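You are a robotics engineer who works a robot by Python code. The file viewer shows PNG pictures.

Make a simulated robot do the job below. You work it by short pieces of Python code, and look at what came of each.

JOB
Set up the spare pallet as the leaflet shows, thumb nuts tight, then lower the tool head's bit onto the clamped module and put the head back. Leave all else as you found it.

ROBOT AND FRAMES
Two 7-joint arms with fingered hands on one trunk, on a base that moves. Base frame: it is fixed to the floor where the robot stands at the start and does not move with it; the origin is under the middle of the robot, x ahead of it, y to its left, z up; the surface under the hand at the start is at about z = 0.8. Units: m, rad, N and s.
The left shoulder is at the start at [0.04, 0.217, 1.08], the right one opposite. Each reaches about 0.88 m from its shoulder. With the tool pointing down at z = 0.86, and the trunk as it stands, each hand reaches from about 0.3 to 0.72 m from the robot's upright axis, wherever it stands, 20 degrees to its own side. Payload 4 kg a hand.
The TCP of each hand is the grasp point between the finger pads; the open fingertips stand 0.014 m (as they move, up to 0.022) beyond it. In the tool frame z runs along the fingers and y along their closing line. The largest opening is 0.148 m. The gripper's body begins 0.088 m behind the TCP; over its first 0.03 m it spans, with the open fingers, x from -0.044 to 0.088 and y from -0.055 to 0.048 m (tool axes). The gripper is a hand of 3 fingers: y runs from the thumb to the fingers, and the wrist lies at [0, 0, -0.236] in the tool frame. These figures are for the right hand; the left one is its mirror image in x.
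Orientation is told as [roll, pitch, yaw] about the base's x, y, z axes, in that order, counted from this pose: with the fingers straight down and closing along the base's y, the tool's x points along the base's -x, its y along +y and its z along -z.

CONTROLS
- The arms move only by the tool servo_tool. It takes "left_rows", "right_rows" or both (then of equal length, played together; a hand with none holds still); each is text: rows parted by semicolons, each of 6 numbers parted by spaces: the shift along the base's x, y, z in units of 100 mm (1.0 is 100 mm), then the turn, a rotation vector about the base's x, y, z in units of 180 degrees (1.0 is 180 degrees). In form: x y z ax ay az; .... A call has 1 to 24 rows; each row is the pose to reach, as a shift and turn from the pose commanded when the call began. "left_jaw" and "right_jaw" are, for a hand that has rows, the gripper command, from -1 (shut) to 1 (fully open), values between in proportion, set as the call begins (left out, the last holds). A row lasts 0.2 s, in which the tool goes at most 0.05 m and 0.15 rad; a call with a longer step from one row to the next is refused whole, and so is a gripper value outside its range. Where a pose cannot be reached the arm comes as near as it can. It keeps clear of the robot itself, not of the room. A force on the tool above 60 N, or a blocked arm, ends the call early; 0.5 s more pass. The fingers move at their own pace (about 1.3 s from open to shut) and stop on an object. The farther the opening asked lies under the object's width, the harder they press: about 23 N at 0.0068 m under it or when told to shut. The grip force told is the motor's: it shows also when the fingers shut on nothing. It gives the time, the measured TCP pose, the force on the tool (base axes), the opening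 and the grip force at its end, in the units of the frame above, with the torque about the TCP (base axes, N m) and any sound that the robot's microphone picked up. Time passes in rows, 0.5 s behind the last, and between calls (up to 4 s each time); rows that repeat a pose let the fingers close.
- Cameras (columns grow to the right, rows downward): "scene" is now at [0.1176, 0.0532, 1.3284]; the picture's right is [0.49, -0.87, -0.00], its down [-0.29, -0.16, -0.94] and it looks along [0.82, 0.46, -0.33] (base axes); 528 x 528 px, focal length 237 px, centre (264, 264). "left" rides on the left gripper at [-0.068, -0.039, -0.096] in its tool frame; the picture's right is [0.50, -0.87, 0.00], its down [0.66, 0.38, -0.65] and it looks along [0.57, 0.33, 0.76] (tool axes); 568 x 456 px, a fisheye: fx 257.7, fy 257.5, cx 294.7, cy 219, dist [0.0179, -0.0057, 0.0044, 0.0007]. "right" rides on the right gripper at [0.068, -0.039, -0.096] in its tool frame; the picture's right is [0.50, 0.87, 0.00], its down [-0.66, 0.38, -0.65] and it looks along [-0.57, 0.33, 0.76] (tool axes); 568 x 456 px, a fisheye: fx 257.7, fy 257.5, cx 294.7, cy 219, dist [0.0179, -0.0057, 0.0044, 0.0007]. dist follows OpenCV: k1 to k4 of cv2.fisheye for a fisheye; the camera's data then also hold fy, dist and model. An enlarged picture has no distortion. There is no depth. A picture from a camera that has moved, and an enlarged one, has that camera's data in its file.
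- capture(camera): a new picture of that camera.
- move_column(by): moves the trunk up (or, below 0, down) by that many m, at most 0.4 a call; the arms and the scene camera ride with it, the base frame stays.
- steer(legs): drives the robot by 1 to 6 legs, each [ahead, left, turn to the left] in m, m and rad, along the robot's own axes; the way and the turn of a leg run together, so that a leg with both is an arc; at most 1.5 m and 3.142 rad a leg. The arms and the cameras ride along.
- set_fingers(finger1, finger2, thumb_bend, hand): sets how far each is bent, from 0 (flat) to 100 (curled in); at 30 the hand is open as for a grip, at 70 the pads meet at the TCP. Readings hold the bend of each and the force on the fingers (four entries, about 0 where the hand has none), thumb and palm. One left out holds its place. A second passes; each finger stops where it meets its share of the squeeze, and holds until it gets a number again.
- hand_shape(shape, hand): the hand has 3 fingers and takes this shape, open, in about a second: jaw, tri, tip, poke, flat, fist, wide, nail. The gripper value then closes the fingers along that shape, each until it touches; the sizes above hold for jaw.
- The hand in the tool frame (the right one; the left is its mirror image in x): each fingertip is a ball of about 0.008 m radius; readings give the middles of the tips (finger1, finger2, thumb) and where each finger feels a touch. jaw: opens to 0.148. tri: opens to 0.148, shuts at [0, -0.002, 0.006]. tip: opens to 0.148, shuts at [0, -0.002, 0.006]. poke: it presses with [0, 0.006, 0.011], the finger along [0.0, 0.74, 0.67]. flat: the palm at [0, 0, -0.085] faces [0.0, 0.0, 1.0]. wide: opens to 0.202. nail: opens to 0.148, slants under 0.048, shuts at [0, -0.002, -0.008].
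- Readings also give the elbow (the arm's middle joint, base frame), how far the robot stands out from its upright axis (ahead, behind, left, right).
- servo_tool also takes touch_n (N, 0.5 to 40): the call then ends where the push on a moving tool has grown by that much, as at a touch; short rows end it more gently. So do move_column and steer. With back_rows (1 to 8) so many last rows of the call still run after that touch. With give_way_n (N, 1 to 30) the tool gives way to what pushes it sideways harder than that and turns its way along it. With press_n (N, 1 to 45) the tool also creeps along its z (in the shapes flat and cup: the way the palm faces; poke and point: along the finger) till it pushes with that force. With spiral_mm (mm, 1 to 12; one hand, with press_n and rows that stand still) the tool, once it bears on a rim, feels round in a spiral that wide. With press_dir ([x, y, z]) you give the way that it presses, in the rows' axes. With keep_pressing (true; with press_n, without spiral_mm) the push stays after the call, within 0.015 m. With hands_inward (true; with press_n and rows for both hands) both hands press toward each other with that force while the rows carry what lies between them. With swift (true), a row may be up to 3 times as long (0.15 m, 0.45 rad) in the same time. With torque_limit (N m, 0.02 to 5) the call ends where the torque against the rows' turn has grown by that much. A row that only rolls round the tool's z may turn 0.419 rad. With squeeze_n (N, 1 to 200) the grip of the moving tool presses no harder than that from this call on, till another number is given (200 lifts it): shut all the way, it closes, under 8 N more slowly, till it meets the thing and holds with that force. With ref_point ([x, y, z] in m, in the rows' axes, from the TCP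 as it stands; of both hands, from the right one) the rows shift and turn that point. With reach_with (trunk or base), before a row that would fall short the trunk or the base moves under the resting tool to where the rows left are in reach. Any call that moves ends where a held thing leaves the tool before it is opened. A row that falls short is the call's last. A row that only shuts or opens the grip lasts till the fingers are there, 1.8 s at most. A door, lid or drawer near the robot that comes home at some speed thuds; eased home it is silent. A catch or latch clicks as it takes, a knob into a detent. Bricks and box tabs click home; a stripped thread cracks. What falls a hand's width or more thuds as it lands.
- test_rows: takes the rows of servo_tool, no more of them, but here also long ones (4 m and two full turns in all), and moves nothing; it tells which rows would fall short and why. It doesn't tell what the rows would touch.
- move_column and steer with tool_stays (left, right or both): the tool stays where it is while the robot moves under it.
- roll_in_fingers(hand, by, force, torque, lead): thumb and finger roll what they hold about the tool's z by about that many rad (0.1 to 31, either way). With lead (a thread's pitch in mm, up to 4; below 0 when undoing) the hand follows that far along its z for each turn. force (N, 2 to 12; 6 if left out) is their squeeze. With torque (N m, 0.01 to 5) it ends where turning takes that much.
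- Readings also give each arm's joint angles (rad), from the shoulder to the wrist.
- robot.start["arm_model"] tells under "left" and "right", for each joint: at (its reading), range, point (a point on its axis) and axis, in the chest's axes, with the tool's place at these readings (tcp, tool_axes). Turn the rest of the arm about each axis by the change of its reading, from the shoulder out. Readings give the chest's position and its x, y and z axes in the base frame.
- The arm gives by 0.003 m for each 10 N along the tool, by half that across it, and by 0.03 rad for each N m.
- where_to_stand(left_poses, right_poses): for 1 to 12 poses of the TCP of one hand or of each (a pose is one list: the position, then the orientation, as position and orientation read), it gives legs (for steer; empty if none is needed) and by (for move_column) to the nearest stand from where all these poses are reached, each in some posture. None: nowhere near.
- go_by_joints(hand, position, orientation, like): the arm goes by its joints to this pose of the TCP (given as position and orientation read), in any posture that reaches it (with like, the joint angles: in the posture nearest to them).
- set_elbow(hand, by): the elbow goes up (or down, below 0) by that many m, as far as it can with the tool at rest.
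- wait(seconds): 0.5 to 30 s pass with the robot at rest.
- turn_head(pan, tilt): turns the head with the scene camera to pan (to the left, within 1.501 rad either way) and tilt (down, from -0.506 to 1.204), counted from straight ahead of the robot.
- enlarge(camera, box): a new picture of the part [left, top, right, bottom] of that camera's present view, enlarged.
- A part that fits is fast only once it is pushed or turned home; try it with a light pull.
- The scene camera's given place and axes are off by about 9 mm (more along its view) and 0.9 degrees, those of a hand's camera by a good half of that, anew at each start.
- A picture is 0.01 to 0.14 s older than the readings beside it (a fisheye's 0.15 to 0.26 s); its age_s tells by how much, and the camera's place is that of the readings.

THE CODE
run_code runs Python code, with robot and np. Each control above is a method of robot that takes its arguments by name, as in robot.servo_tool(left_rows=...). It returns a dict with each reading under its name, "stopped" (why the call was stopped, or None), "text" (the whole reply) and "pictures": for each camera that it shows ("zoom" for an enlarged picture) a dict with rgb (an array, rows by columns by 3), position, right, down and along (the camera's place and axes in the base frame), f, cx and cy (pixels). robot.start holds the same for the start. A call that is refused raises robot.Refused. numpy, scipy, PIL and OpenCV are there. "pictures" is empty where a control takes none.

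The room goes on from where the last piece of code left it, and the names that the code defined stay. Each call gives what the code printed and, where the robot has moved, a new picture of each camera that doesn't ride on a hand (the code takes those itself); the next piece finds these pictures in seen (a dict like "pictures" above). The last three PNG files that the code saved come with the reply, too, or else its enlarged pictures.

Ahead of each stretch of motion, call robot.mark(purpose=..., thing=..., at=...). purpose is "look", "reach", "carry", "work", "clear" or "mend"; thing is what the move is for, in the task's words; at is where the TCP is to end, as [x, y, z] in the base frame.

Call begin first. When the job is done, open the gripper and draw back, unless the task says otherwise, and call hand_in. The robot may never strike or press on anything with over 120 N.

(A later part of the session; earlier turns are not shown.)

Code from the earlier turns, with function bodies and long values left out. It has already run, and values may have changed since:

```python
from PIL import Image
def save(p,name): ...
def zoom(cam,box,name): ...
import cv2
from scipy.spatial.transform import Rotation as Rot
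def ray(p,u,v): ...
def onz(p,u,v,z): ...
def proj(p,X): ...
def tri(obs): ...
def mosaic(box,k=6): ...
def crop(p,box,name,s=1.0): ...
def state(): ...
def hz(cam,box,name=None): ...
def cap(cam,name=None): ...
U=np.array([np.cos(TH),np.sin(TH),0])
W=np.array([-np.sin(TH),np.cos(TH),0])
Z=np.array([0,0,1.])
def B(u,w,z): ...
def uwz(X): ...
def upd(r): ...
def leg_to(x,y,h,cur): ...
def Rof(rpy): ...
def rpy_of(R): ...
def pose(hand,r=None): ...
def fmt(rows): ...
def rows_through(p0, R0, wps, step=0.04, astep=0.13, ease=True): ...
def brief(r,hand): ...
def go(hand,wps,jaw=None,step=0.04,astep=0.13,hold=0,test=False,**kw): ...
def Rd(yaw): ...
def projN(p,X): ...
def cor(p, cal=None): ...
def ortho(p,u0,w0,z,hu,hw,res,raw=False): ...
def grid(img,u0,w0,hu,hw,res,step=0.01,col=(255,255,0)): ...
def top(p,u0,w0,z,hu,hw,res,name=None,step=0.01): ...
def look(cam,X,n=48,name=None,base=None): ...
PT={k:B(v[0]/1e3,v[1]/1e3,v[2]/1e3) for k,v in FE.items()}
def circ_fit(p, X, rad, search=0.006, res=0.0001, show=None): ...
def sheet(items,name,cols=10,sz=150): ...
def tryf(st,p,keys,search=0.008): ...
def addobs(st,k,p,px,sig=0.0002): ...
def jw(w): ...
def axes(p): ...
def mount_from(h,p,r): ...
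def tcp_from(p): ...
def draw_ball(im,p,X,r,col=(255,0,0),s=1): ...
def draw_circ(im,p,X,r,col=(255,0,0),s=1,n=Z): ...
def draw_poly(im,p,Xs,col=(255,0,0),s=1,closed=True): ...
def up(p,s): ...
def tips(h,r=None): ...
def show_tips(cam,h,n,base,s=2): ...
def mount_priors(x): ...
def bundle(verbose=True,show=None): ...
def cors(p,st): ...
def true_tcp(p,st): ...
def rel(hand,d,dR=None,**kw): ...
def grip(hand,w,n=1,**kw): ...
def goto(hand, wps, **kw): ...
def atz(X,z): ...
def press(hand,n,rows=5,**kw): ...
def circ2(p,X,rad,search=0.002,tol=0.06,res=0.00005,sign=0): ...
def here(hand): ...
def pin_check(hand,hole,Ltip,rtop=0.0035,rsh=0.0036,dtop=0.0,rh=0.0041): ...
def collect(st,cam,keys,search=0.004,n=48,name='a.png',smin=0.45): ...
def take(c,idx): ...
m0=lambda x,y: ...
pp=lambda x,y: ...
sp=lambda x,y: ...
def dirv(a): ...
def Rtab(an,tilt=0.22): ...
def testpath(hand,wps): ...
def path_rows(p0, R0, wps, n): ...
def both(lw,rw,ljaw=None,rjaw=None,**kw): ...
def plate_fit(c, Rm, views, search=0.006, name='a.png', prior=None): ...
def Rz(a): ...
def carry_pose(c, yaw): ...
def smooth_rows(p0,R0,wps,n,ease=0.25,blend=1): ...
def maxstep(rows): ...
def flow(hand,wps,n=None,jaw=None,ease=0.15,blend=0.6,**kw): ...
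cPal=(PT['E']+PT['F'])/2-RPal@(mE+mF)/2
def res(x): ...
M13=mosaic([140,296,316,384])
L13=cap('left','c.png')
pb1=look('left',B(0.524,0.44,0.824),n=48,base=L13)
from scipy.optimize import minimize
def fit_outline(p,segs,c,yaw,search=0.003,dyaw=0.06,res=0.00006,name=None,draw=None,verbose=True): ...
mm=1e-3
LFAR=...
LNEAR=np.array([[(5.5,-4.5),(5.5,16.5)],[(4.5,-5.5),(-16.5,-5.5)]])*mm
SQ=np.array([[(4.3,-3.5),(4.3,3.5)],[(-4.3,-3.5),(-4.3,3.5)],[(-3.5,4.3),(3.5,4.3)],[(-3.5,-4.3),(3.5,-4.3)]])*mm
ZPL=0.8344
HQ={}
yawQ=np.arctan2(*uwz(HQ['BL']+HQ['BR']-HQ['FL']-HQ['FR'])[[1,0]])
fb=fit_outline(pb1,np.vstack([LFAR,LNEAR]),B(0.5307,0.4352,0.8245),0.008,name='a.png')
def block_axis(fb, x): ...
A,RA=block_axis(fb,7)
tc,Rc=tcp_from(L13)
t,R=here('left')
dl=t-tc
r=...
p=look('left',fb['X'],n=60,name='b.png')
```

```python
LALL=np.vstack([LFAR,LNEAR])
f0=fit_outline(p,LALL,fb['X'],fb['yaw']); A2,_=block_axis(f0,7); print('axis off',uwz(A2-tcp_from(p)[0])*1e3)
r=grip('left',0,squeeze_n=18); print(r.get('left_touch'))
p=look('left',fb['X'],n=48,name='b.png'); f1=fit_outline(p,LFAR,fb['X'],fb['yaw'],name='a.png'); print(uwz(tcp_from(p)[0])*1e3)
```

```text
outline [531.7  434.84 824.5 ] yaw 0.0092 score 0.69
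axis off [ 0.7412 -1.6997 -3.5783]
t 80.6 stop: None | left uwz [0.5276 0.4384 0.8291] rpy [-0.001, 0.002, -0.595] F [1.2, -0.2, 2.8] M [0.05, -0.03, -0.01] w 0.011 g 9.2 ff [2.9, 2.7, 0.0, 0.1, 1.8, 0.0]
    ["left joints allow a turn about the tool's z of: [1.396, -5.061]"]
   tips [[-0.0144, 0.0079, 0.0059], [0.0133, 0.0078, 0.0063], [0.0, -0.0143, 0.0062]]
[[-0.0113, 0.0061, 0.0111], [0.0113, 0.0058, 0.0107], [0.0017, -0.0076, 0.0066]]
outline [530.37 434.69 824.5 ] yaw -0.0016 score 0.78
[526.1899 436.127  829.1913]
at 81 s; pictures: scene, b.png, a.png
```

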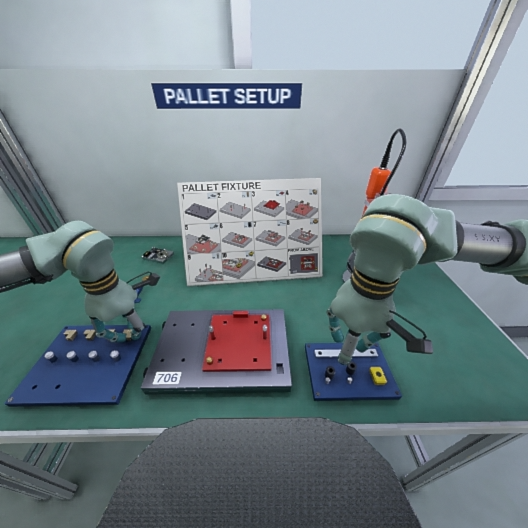

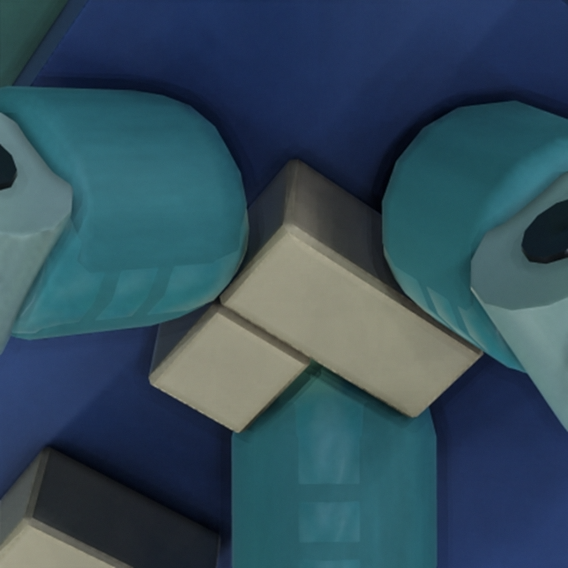

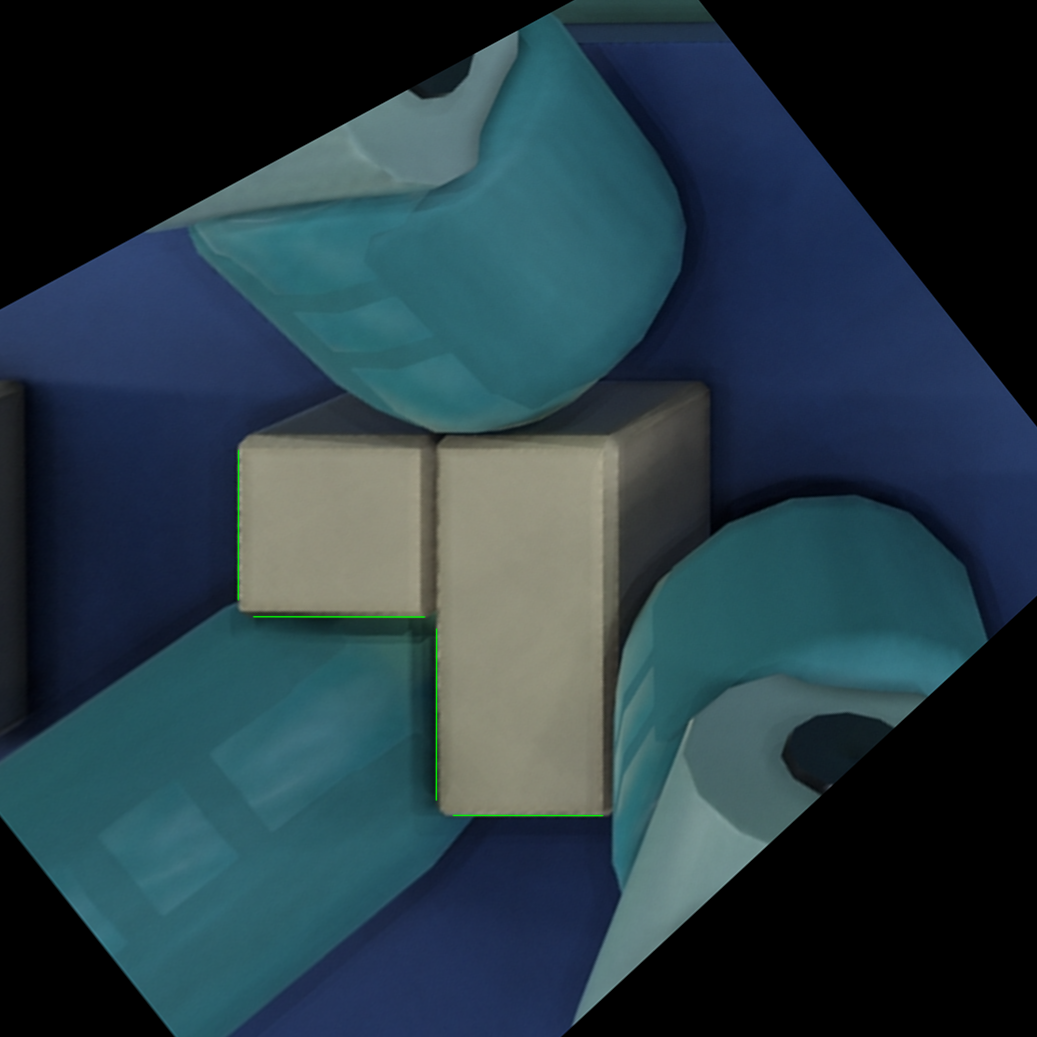

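```python
def inhand(fb,p):
    tc,Rc=tcp_from(p); return Rc.T@(fb['X']-tc), Rc.T@Rz(fb['yaw'])
def pose_for(ih,X,yaw):
    R=Rz(yaw)@ih[1].T; return X-R@ih[0],R
p=look('left',fb['X'],n=48); f1=fit_outline(p,LFAR,fb['X'],fb['yaw']); ih=inhand(f1,p); print(ih[0])
t,R=here('left'); tT,RT=pose_for(ih,atz(HQ['BR'],ZPL+0.012+0.013),yawQ)
robot.mark(purpose='carry',thing='first corner block',at=list(tT-Z*0.013))
r=flow('left',[(t+Z*0.018,None,0.006),(atz(t,0.885)-W*0.02,None,0.04),(B(0.535,0.3,0.908),RT),(atz(tT,0.905)+W*0.015,RT),(tT+Z*0.015,RT),(tT,RT,0.02)])
def block_check(k,yaw):
    b=cap('left'); p=look('left',HQ[k]+Z*0.015,n=52,base=b,name='a.png'); tc,Rc=tcp_from(p)
    X=tc+Rc@ih[0]; Rb=Rc@ih[1]; y0=np.arctan2(Rb[:,0]@W,Rb[:,0]@U)
    f=fit_outline(p,LFAR,X,y0,0.003,0.2,name='b.png'); print('moved in hand',(uwz(f['X']-X)*1e3).round(2),round(f['yaw']-y0,4))
    ps=look('scene',HQ[k]+Z*0.015,n=44); Image.fromarray(up(ps,2)).crop((228,228,828,828)).save('c.png')
    return p,f,ps
p,f2,ps=block_check('BR',yawQ)
```

```text
outline [530.37 434.7  824.5 ] yaw -0.0015 score 0.78
[-0.0044  0.0002  0.0047]
t 83.5 stop: None | left uwz [0.5429 0.1409 0.8663] rpy [-0.001, 0.005, -0.586] F [0.2, 0.0, 0.5] M [0.02, 0.0, 0.01] w 0.0141 g 12.6 ff [10.0, 11.0, 0.1, 0.1, 9.9, 0.0]
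    ["left joints allow a turn about the tool's z of: [1.92, -4.538]"]
   rows 12 cam-tcp [542.7 141.1 865.5] aim [543.  141.4 864.1]
outline [545.71 140.96 860.05] yaw -0.0229 score 0.41
moved in hand [-0.88  1.06  0.  ] -0.0304
at 83 s; pictures: scene, a.png, b.png, c.png
```

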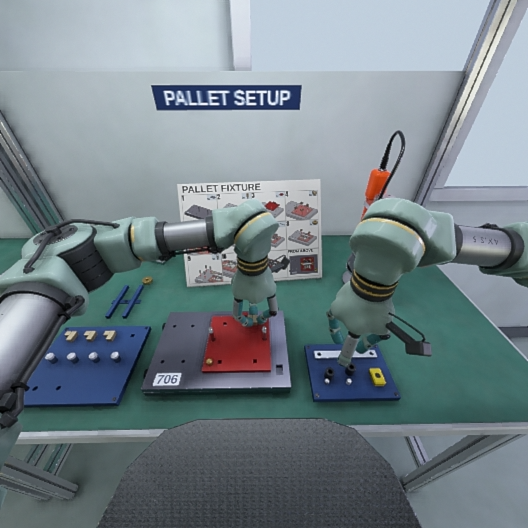

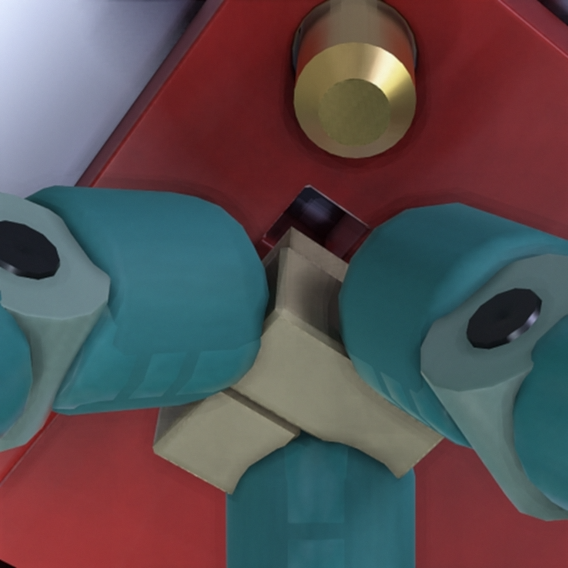

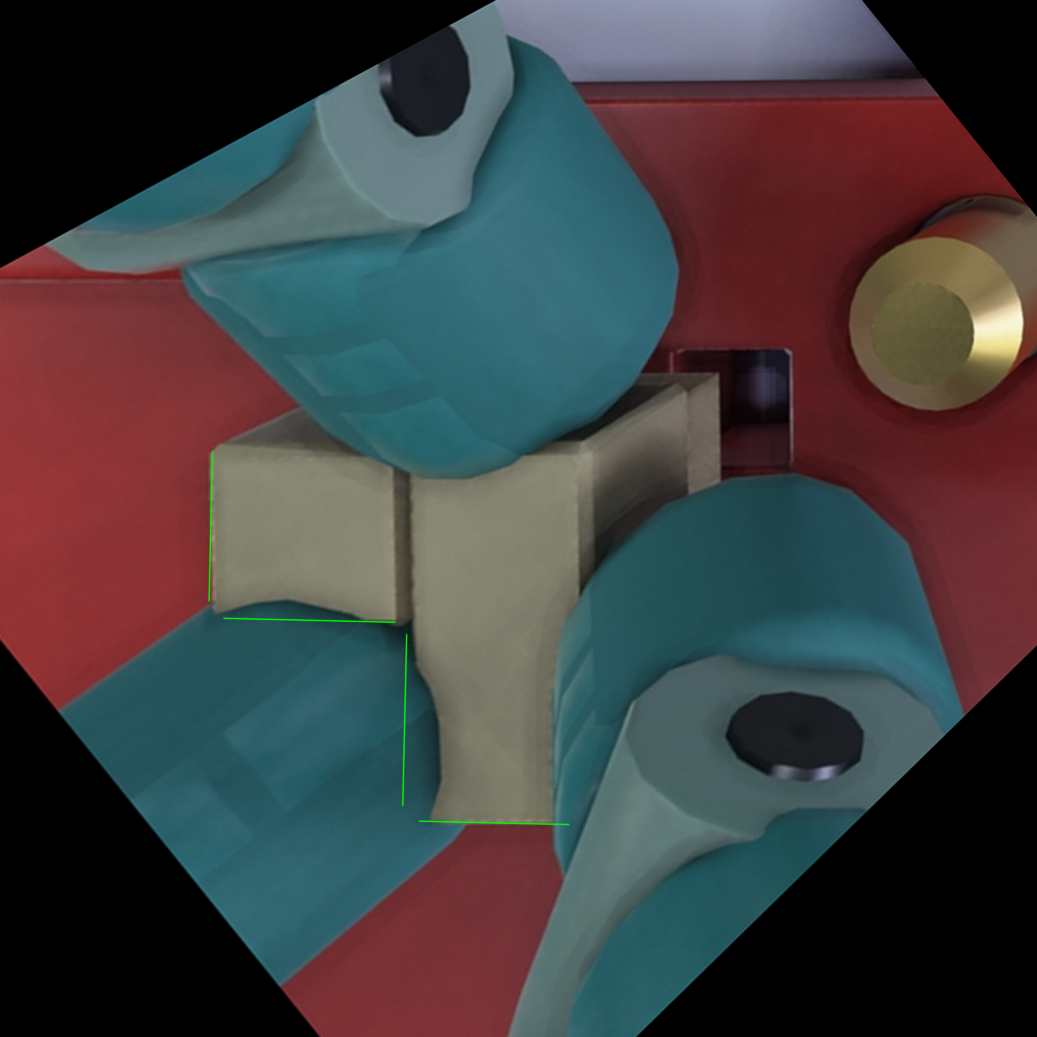

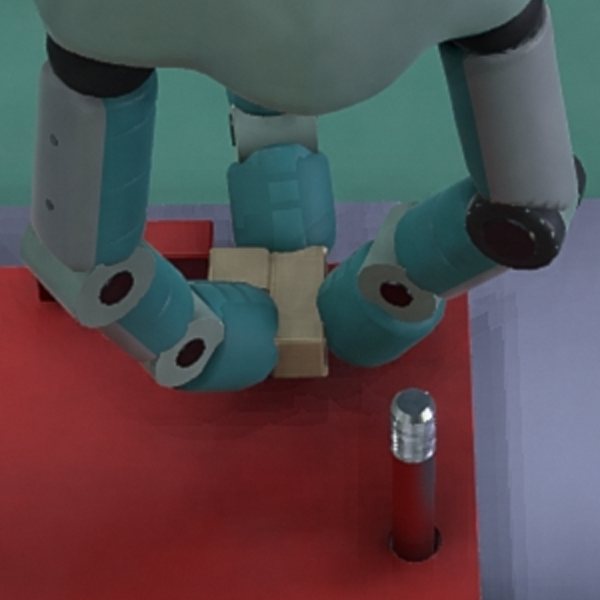

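```python
tc,Rc=tcp_from(p); q=cor(p); print('cam',uwz(q['position'])*1e3, 'tcp',uwz(tc)*1e3)
SQN=SQ[[0,3]]
fh=fit_outline(p,SQ[[0,3]],HQ['BR'],yawQ,0.003,0,name='a.png')
PEG=np.array([[(4,-3.8),(4,0)],[(3.8,-4),(-1,-4)]])*mm
ztop=(tc+Rc@ih[0])[2]
for L in (0.006,0.007,0.008):
    fp=fit_outline(p,PEG,B(0.5456,0.1409,ztop-0.012-L),yawQ,0.0011,0,name='b.png' if L==0.007 else None)
LEND=np.array([[(-17.4,4),(-17.4,-1.5)],[(-4.5,17.4),(4.5,17.4)],[(5.5,12),(5.5,16.5)],[(4.5,-5.5),(-1,-5.5)],[(5.5,-4.5),(5.5,-1.5)],[(-4.5,5.5),(2.5,5.5)]])*mm
ft=fit_outline(p,LEND,B(0.5456,0.1409,ztop),yawQ,0.001,0.08,name='c.png')
```

```text
cam [588.3081  74.9595 966.5742] tcp [542.4034 141.2931 864.75  ]
outline [544.76 139.65 834.4 ] yaw 0.009 score 0.77
outline [545.75 140.7  842.05] yaw 0.009 score 0.79
outline [545.44 141.2  841.05] yaw 0.009 score 0.79
outline [545.14 141.7  840.05] yaw 0.009 score 0.8
outline [545.66 140.87 860.05] yaw 0.0131 score 0.61
at 83 s; pictures: a.png, b.png, c.png
```

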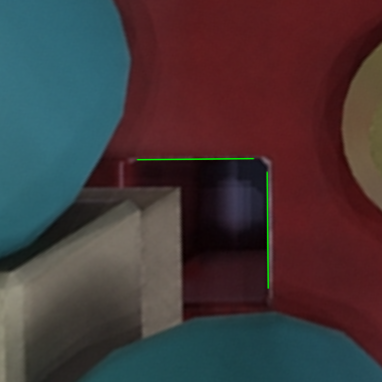

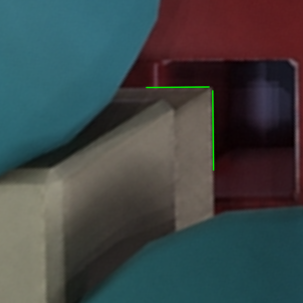

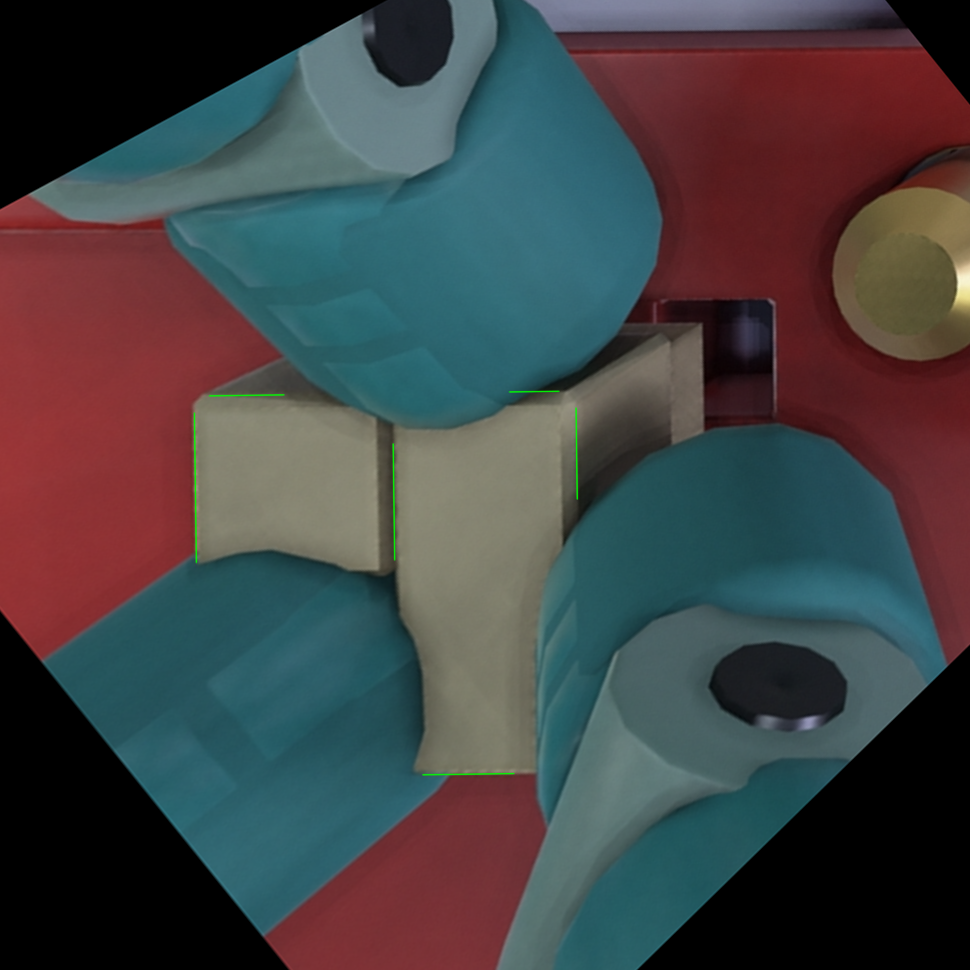

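```python
LSC=np.array([[(5.5,-4.5),(5.5,16.5)],[(-17.4,3),(-17.4,-4.5)],[(0,17.4),(4.5,17.4)],[(-1,-5.5),(4.5,-5.5)]])*mm
fs=fit_outline(ps,LSC,B(0.547,0.141,ztop),yawQ,0.004,0.05,res=0.0001,name='a.png')
for k in ('FR','FL'):
    pp_=look('scene',HQ[k],n=44); fit_outline(pp_,SQ,HQ[k],yawQ,0.002,0); print('  was',uwz(HQ[k])*1e3)
print(uwz(cor(ps)['position'])*1e3)
```

```text
outline [547.39 141.21 860.05] yaw 0.0102 score 0.42
outline [449.6  139.24 834.4 ] yaw 0.009 score 0.7
  was [449.6176 139.0729 834.4   ]
outline [448.89 212.79 834.4 ] yaw 0.009 score 0.7
  was [448.7725 212.7987 834.4   ]
[ 183.2298  121.3318 1299.9402]
at 83 s; pictures: a.png
```

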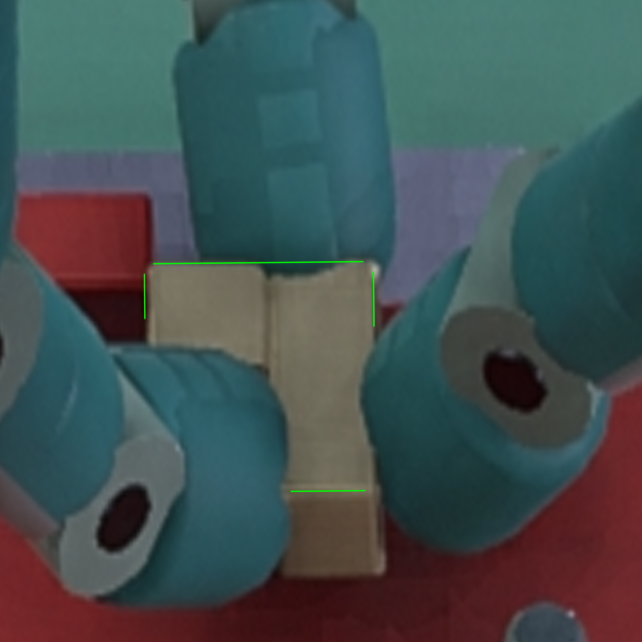

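```python
t,R=here('left'); a=t+B(-0.0006,-0.00125,0)
robot.mark(purpose='work',thing='first corner block into its hole',at=list(a-Z*0.0136))
r=goto('left',[(a-Z*0.003,None,0.004),(a-Z*0.017,None,0.002)],touch_n=6); print(r.get('left_touch'))
p=look('left',HQ['BR']+Z*0.008,n=52,name='a.png'); look('scene',HQ['BR']+Z*0.008,n=44,name='b.png');
```

```text
t 85.7 stop: stopped in row 8 (left hand): the force on the tool changed by as much as was asked; the commanded pose now lies on the row's line, as far along as the tool got | left uwz [0.5421 0.1402 0.852 ] rpy [-0.001, 0.003, -0.586] F [0.3, 0.7, 1.2] M [0.04, 0.0, -0.02] w 0.014 g 18.7 ff [14.4, 17.1, 0.0, 0.0, 14.9, 0.0]
    ["left joints allow a turn about the tool's z of: [1.92, -4.538]", "stopped in row 8 (left hand): the force on the tool changed by as much as was asked; the commanded pose now lies on the row's line, as far along as the tool got"]
   cam-tcp [542.1 139.2 851.6] [-0.0011  0.0021 -0.3644] aim [542.1 139.8 848.5]
[[-0.0073, 0.0054, 0.0053], [0.0083, 0.0045, 0.0049], [0.0025, -0.0068, 0.0054]]
at 86 s; pictures: scene, a.png, b.png
```

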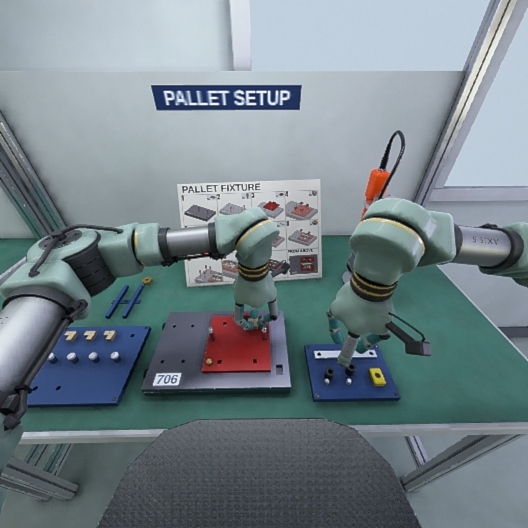

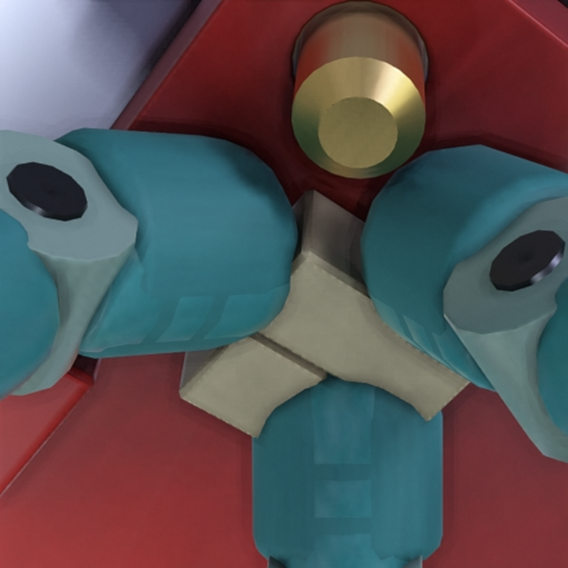

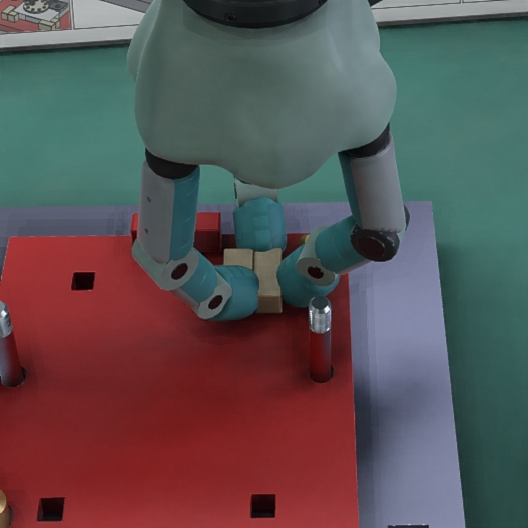

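```python
r=press('left',12,4); print(r.get('left_touch'))
p=look('left',HQ['BR']+Z*0.008,n=52,name='a.png')
```

```text
t 86.8 stop: None | left uwz [0.542  0.1402 0.8518] rpy [-0.003, 0.0, -0.588] F [-1.7, 0.9, 11.1] M [-0.02, 0.06, -0.02] w 0.0142 g 18.1 ff [16.2, 21.6, 0.1, 0.1, 19.7, 0.0]
    ["left joints allow a turn about the tool's z of: [1.92, -4.538]"]
   cam-tcp [542.5 139.4 851.5] [-0.0025 -0.0003 -0.3649] meanF [-0.34, 0.81, 9.39]
[[-0.0063, 0.0049, 0.0045], [0.009, 0.0046, 0.0073], [0.0012, -0.0083, 0.0071]]
at 87 s; pictures: scene, a.png
```

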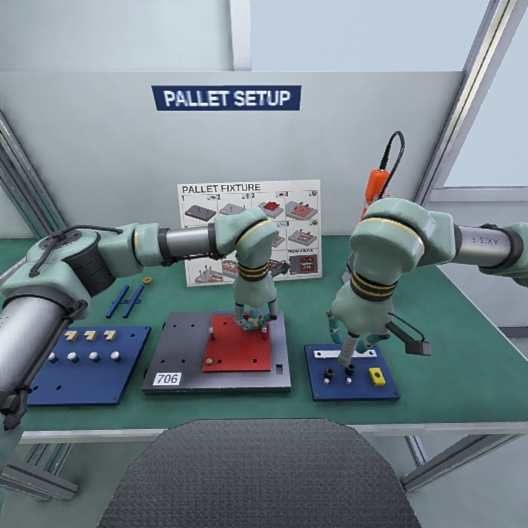

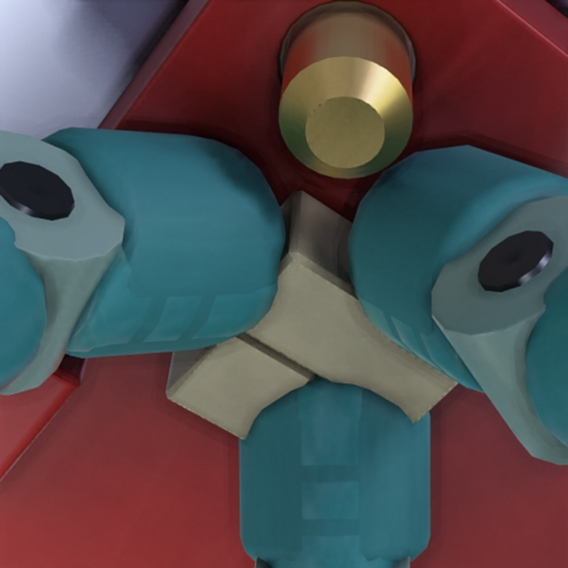

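```python
t,R=here('left')
robot.mark(purpose='clear',thing='first corner block',at=list(t+Z*0.05))
r=grip('left',0.027)
p=look('left',HQ['BR']+Z*0.008,n=52,name='a.png')
def seated(k,yaw,name='b.png'):
    ps=look('scene',HQ[k]+Z*0.008,n=44); s=8; im=up(ps,s); Rk=Rz(yaw)
    O=np.array([(5.5,-5.5),(5.5,17.4),(-5.5,17.4),(-5.5,5.5),(-17.4,5.5),(-17.4,-5.5)])*mm
    for dz,col in ((0,(0,255,255)),(0.012,(0,255,0))): draw_poly(im,ps,[HQ[k]+Rk@np.array([a,b,dz]) for a,b in O],col,s=s)
    c=projN(cor(ps),HQ[k]+Rk@np.array([-.006,.006,.006]))*s; Image.fromarray(im).crop((int(c[0])-400,int(c[1])-350,int(c[0])+400,int(c[1])+350)).save(name)
seated('BR',yawQ)
```

```text
t 88.8 stop: None | left uwz [0.5424 0.1391 0.8522] rpy [-0.002, 0.002, -0.588] F [-0.5, 0.4, 2.1] M [-0.04, 0.0, 0.02] w 0.0284 g 0.1 ff [0.5, 0.6, 0.0, 0.0, 0.8, 0.1]
    ["left joints allow a turn about the tool's z of: [1.92, -4.538]"]
   tips [[-0.019, 0.0113, 0.0057], [0.0182, 0.0101, 0.0063], [0.0001, -0.0217, 0.0056]]
at 89 s; pictures: scene, a.png, b.png
```

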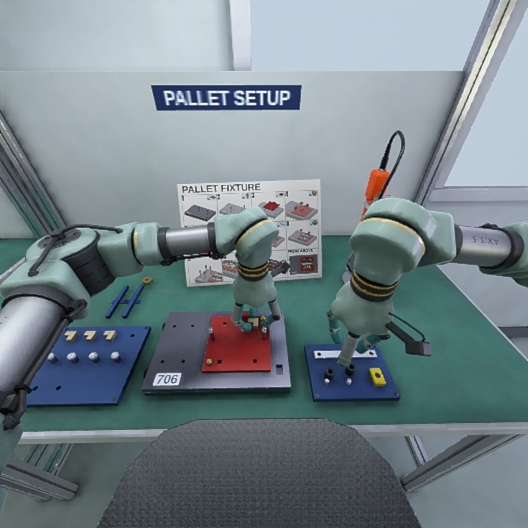

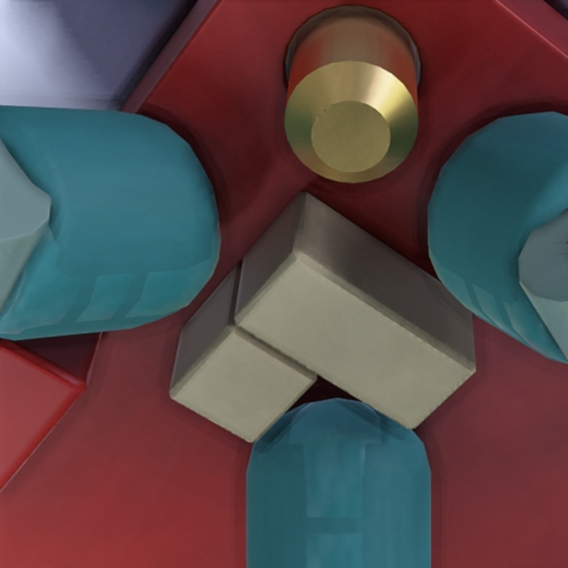

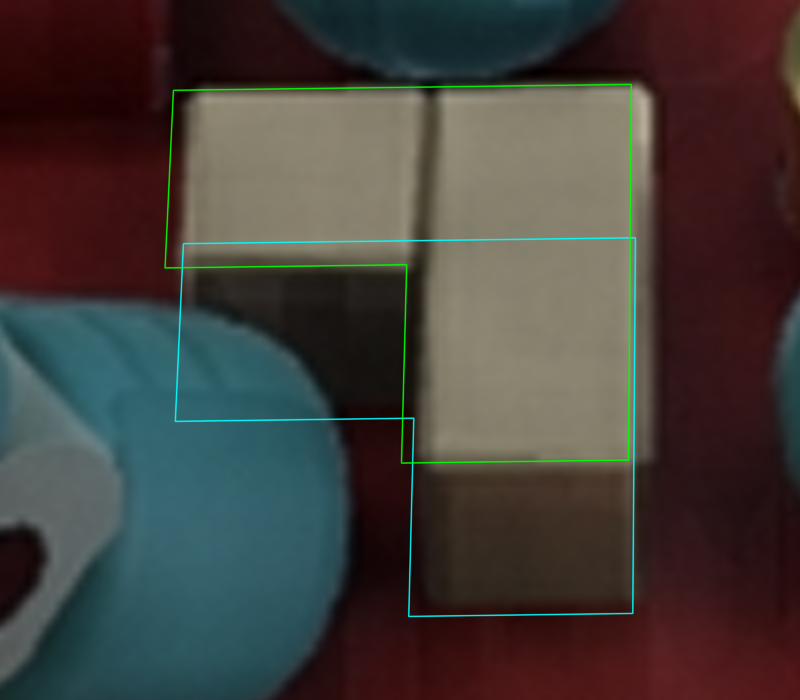

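```python
def block_nom(i): return dict(X=B(0.5308-0.0005*i,0.4353+0.0457*i,0.8245),yaw=0.0105)
def to_block(i,x,lift=0.055,via=None):
    t,R=here('left'); A,RA=block_axis(block_nom(i),x)
    robot.mark(purpose='reach',thing='corner block %d'%(i+1),at=list(atz(A,0.829)))
    wps=[(t+Z*0.025,None,0.02),(atz(t,0.912)+W*0.01,None)]+(via or [])+[(atz(A,0.895)-W*0.04,RA),(atz(A,0.858),RA,0.025)]
    r=flow('left',wps)
    b=cap('left'); p=look('left',block_nom(i)['X'],n=48,base=b); fb=fit_outline(p,LALL,block_nom(i)['X'],0.0105,0.004,0.03,name='a.png')
    return p,fb
def down_block(p,fb,x):
    A,RA=block_axis(fb,x); tc,Rc=tcp_from(p); t,R=here('left'); dl=t-tc
    r=goto('left',[(atz(A+dl,0.84),RA,0.005),(atz(A+dl,0.834),RA,0.005),(atz(A+dl,0.825),RA,0.002)],touch_n=2.5)
    print(r.get('left_touch'))
    p=look('left',fb['X'],n=52); f0=fit_outline(p,LALL,fb['X'],fb['yaw'],name='b.png'); A2,_=block_axis(f0,x); e=uwz(A2-tcp_from(p)[0])*1e3; print('axis off',e)
    return f0,e
p,fb=to_block(1,-7)
seated('BR',yawQ,'c.png')
```

```text
t 92.5 stop: None | left uwz [0.5305 0.4862 0.8515] rpy [-0.001, -0.003, -0.347] F [0.3, -0.5, -0.1] M [0.02, -0.02, -0.01] w 0.0275 g 0.1 ff [0.0, 0.0, 0.0, 0.0, 0.0, 0.0]
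    ["left joints allow a turn about the tool's z of: [1.571, -5.061]"]
   rows 12 cam-tcp [530.2 485.4 851.1] aim [529.5 485.1 858. ]
outline [531.71 479.29 824.5 ] yaw 0.0127 score 0.55
at 92 s; pictures: scene, a.png, c.png
```

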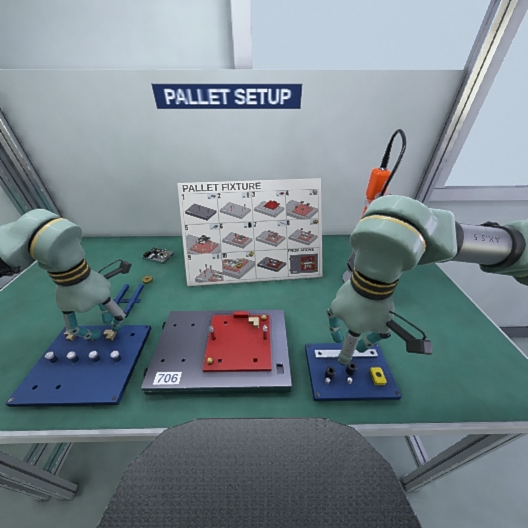

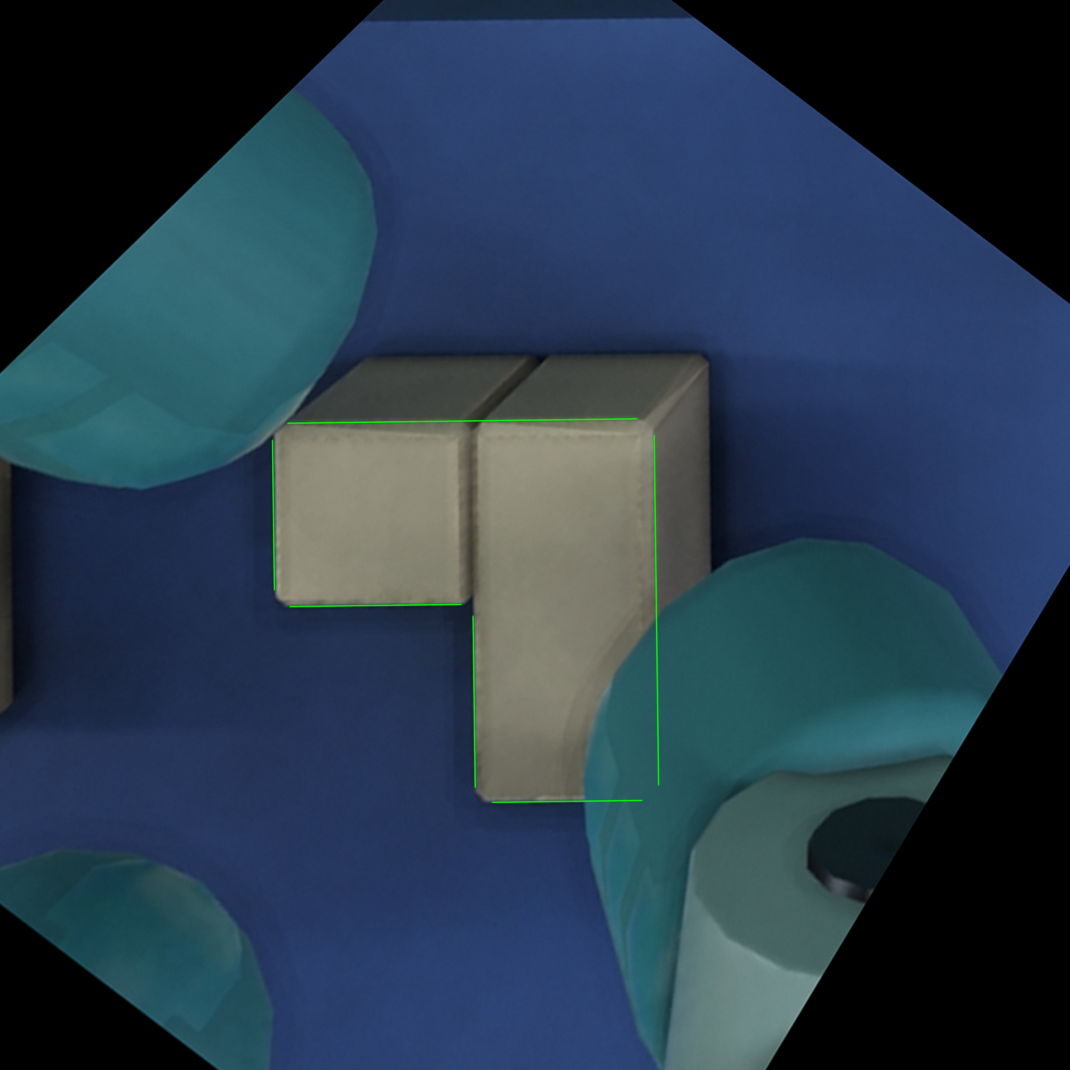

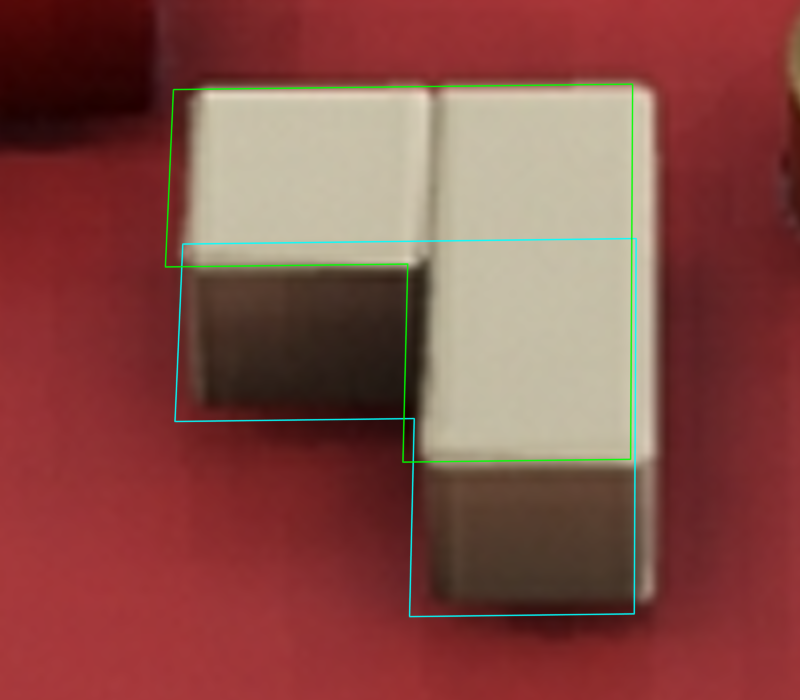

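```python
def holes_now(keys):
    b=cap('scene')
    for k in keys:
        f=fit_outline(look('scene',HQ[k],n=44,base=b),SQ,HQ[k],yawQ,0.002,0,verbose=False); print(k,(uwz(f['X']-HQ[k])*1e3).round(2)[:2],round(f['s'],2),end=' | ')
    for k in ('Bh','D'):
        f=circ2(look('scene',PT[k],n=44,base=b),PT[k],0.004,0.002,res=0.0001); print(k,(uwz(f['X']-PT[k])*1e3).round(2)[:2],end=' | ')
    print()
holes_now(['BL','FL','FR'])
f0,e=down_block(p,fb,-7)
```

```text
BL [-0.03 -0.17] 0.73 | FL [ 0.07 -0.15] 0.72 | FR [-0.09  0.07] 0.73 | Bh [0.15 0.05] | D [ 0.05 -0.05] | 
t 95.1 stop: stopped in row 10 (left hand): the force on the tool changed by as much as was asked; the commanded pose now lies on the row's line, as far along as the tool got | left uwz [0.5309 0.4838 0.8295] rpy [-0.001, -0.002, -0.347] F [0.2, 0.1, 1.6] M [0.01, 0.04, -0.04] w 0.0274 g 0.1 ff [0.3, 0.9, 0.1, 0.0, 0.0, 0.0]
    ["left joints allow a turn about the tool's z of: [1.571, -4.887]", "stopped in row 10 (left hand): the force on the tool changed by as much as was asked; the commanded pose now lies on the row's line, as far along as the tool got"]
   cam-tcp [531.1 483.6 828.9] [-0.0001 -0.0028 -0.1251] aim [531.1 484.2 825. ]
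[None, [0.0183, 0.0082, 0.0151], None]
outline [532.79 480.9  824.5 ] yaw 0.011 score 0.69
axis off [ 0.5855  1.433  -3.8876]
at 95 s; pictures: scene, b.png
```

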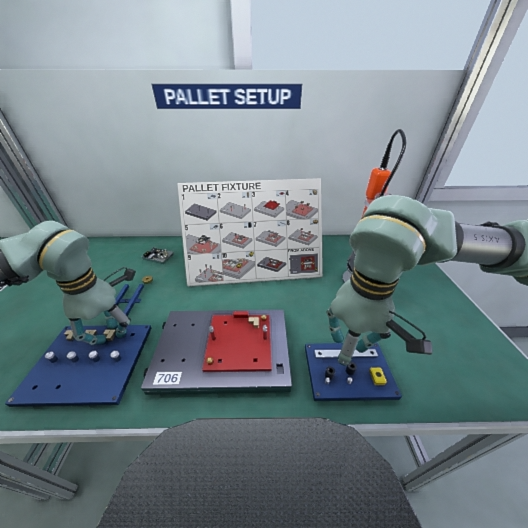

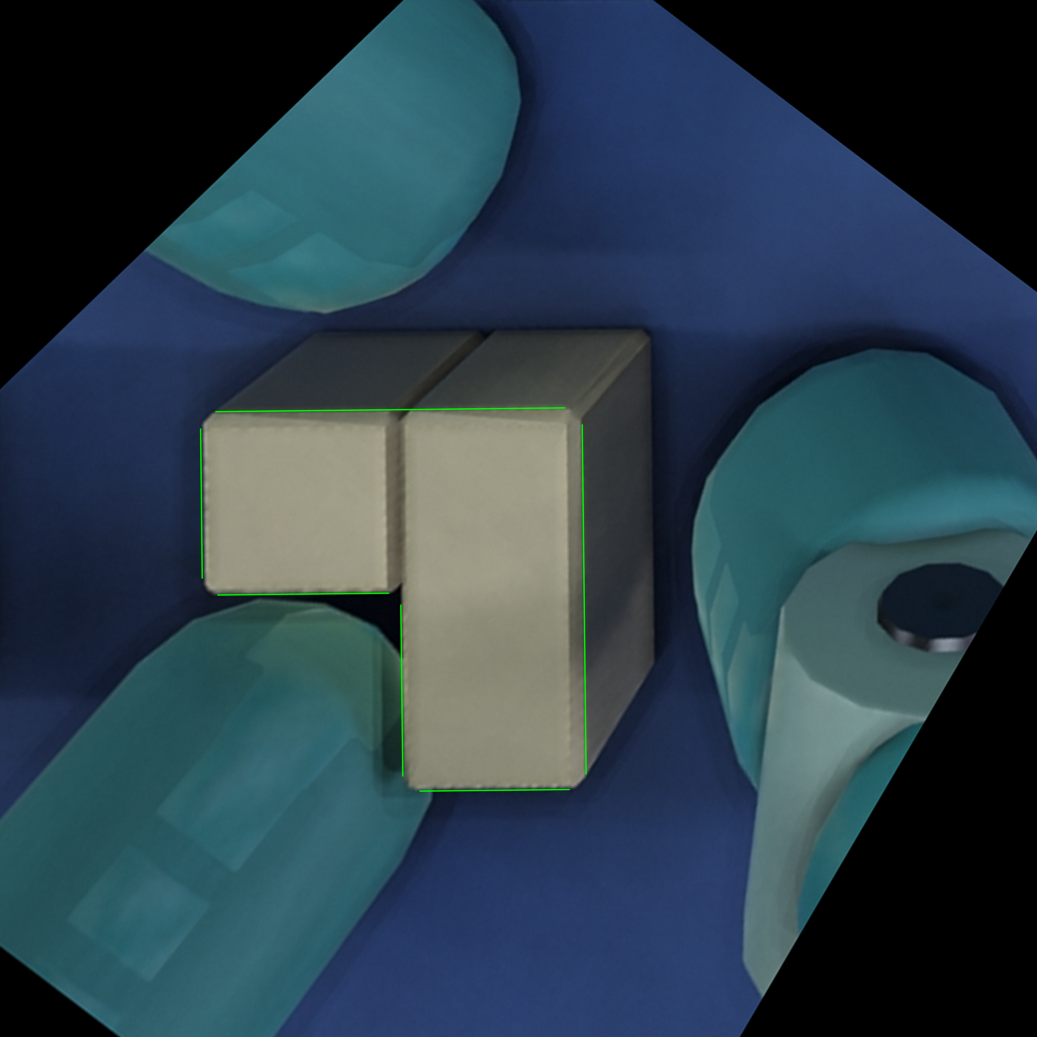

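```python
LEND=np.array([[(-17.4,4),(-17.4,-1.5)],[(-1,17.4),(4.5,17.4)],[(4.5,-5.5),(1,-5.5)],[(5.5,-4.5),(5.5,-1.5)],[(-4.5,5.5),(2.5,5.5)]])*mm
def close_at(hand,d,n=5,sq=18):
    row=list(np.array(d)*10)+[0,0,0]
    r=upd(robot.servo_tool(**{hand+'_rows':fmt([row]*n),hand+'_jaw':-1},squeeze_n=sq)); brief(r,hand); print(r.get(hand+'_touch')); return r
r=close_at('left',B(0.0002,0.0015,0.0002))
p=look('left',f0['X'],n=48); f1=fit_outline(p,LEND,f0['X'],f0['yaw'],name='a.png'); ih=inhand(f1,p); print(ih[0])
```

```text
t 96.7 stop: None | left uwz [0.5304 0.4851 0.8291] rpy [-0.001, -0.003, -0.347] F [0.2, -0.8, 0.0] M [0.02, 0.03, 0.01] w 0.0124 g 16.4 ff [12.2, 14.6, 0.0, 0.0, 14.9, 0.0]
    ["left joints allow a turn about the tool's z of: [1.571, -4.887]"]
[[-0.005, 0.0046, 0.0043], [0.0079, 0.0051, 0.0049], [0.0005, -0.0084, 0.0053]]
outline [532.88 481.68 824.5 ] yaw 0.0437 score 0.61
[-0.0018 -0.0027  0.0041]
at 97 s; pictures: scene, a.png
```

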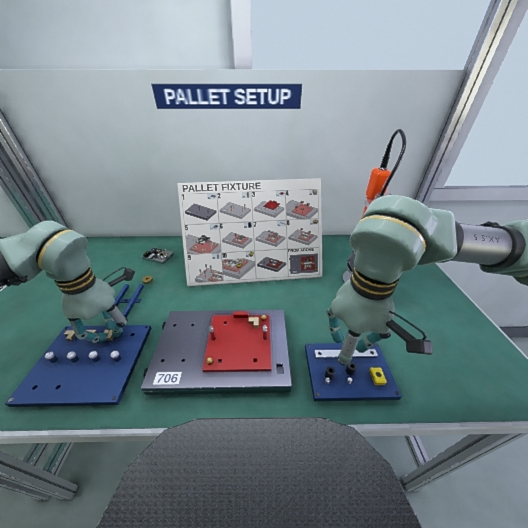

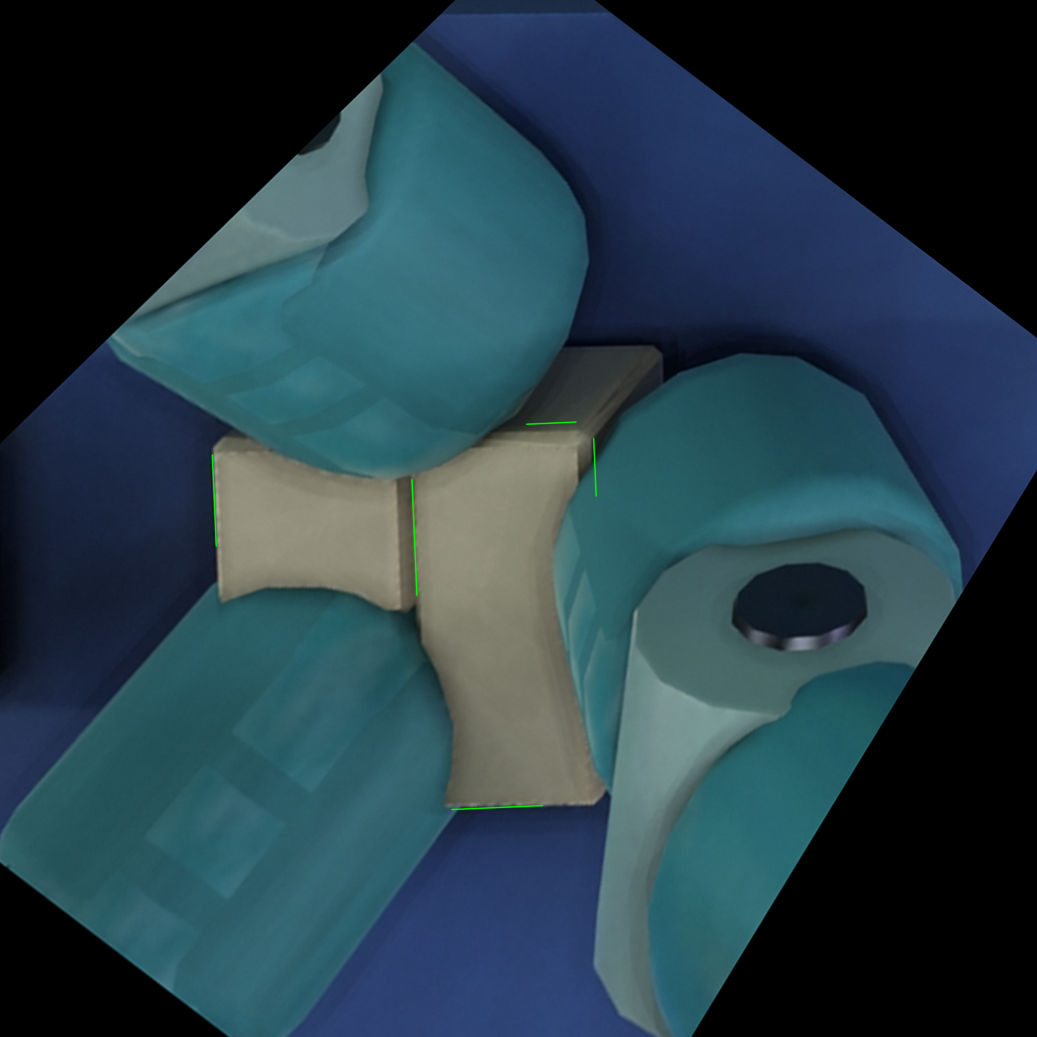

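```python
def carry_block(k,rot,via):
    t,R=here('left'); tT,RT=pose_for(ih,atz(HQ[k],ZPL+0.012+0.012),yawQ+rot)
    robot.mark(purpose='carry',thing='corner block',at=list(tT-Z*0.012))
    Rm=lambda s:Rot.from_rotvec(Z*rot*s).as_matrix()@R
    wps=[(t+Z*0.018,None,0.006),(atz(t,0.885)-W*0.015,Rm(0.12),0.04)]+[(B(*v[:3]),Rm(v[3])) for v in via]+[(atz(tT,0.905),RT),(tT,RT,0.02)]
    return flow('left',wps)
def peg_check(k,rot):
    yaw=yawQ+rot
    b=cap('left'); p=look('left',HQ[k]+Z*0.013,n=48,base=b); tc,Rc=tcp_from(p); X=tc+Rc@ih[0]
    ft=fit_outline(p,LEND,X,yaw,0.003,0.15)
    fp=fit_outline(p,PEG,ft['X']-Z*0.0184,ft['yaw'],0.0015,0)
    fh=fit_outline(p,SQ[[0,3]],HQ[k],yaw,0.0035,0)
    print('hand: hole-peg',(uwz(fh['X']-fp['X'])*1e3).round(2),'hole-top',(uwz(fh['X']-ft['X'])*1e3).round(2),'yaw err',round(ft['yaw']-yaw,4))
    sheet([('top',ft['im']),('peg',fp['im']),('hole',fh['im'])],'a.png',3,500); save(p,'b.png')
    ps=look('scene',HQ[k]+Z*0.02,n=44); s=8; im=up(ps,s); Rk=Rz(yaw)
    O=np.array([(5.5,-5.5),(5.5,17.4),(-5.5,17.4),(-5.5,5.5),(-17.4,5.5),(-17.4,-5.5)])*mm
    c0=atz(HQ[k],X[2]); draw_poly(im,ps,[c0+Rk@np.array([a,b,0]) for a,b in O],(0,255,0),s=s)
    c=projN(cor(ps),c0+Rk@np.array([-.006,.006,-.006]))*s; Image.fromarray(im).crop((int(c[0])-450,int(c[1])-400,int(c[0])+450,int(c[1])+400)).save('c.png')
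    return ft,fp,fh
r=carry_block('BL',np.pi/2,[(0.54,0.33,0.908,0.6)])
ft,fp,fh=peg_check('BL',np.pi/2)
```

```text
t 101.2 stop: None | left uwz [0.5439 0.213  0.8631] rpy [0.007, 0.003, 1.185] F [0.1, 0.2, 0.0] M [0.01, -0.02, -0.01] w 0.0115 g 17.9 ff [13.3, 18.6, 0.0, 0.0, 16.6, 0.0]
    ["left joints allow a turn about the tool's z of: [3.665, -2.967]"]
   rows 17 cam-tcp [543.9 212.9 862.6] aim [543.5 212.3 862.4]
outline [546.36 214.22 858.06] yaw 1.6491 score 0.62
outline [545.98 213.88 839.66] yaw 1.6491 score 0.63
outline [544.43 214.51 834.4 ] yaw 1.5798 score 0.64
hand: hole-peg [-1.55  0.63 -5.26] hole-top [ -1.93   0.29 -23.66] yaw err 0.0692
at 101 s; pictures: scene, a.png, b.png, c.png
```

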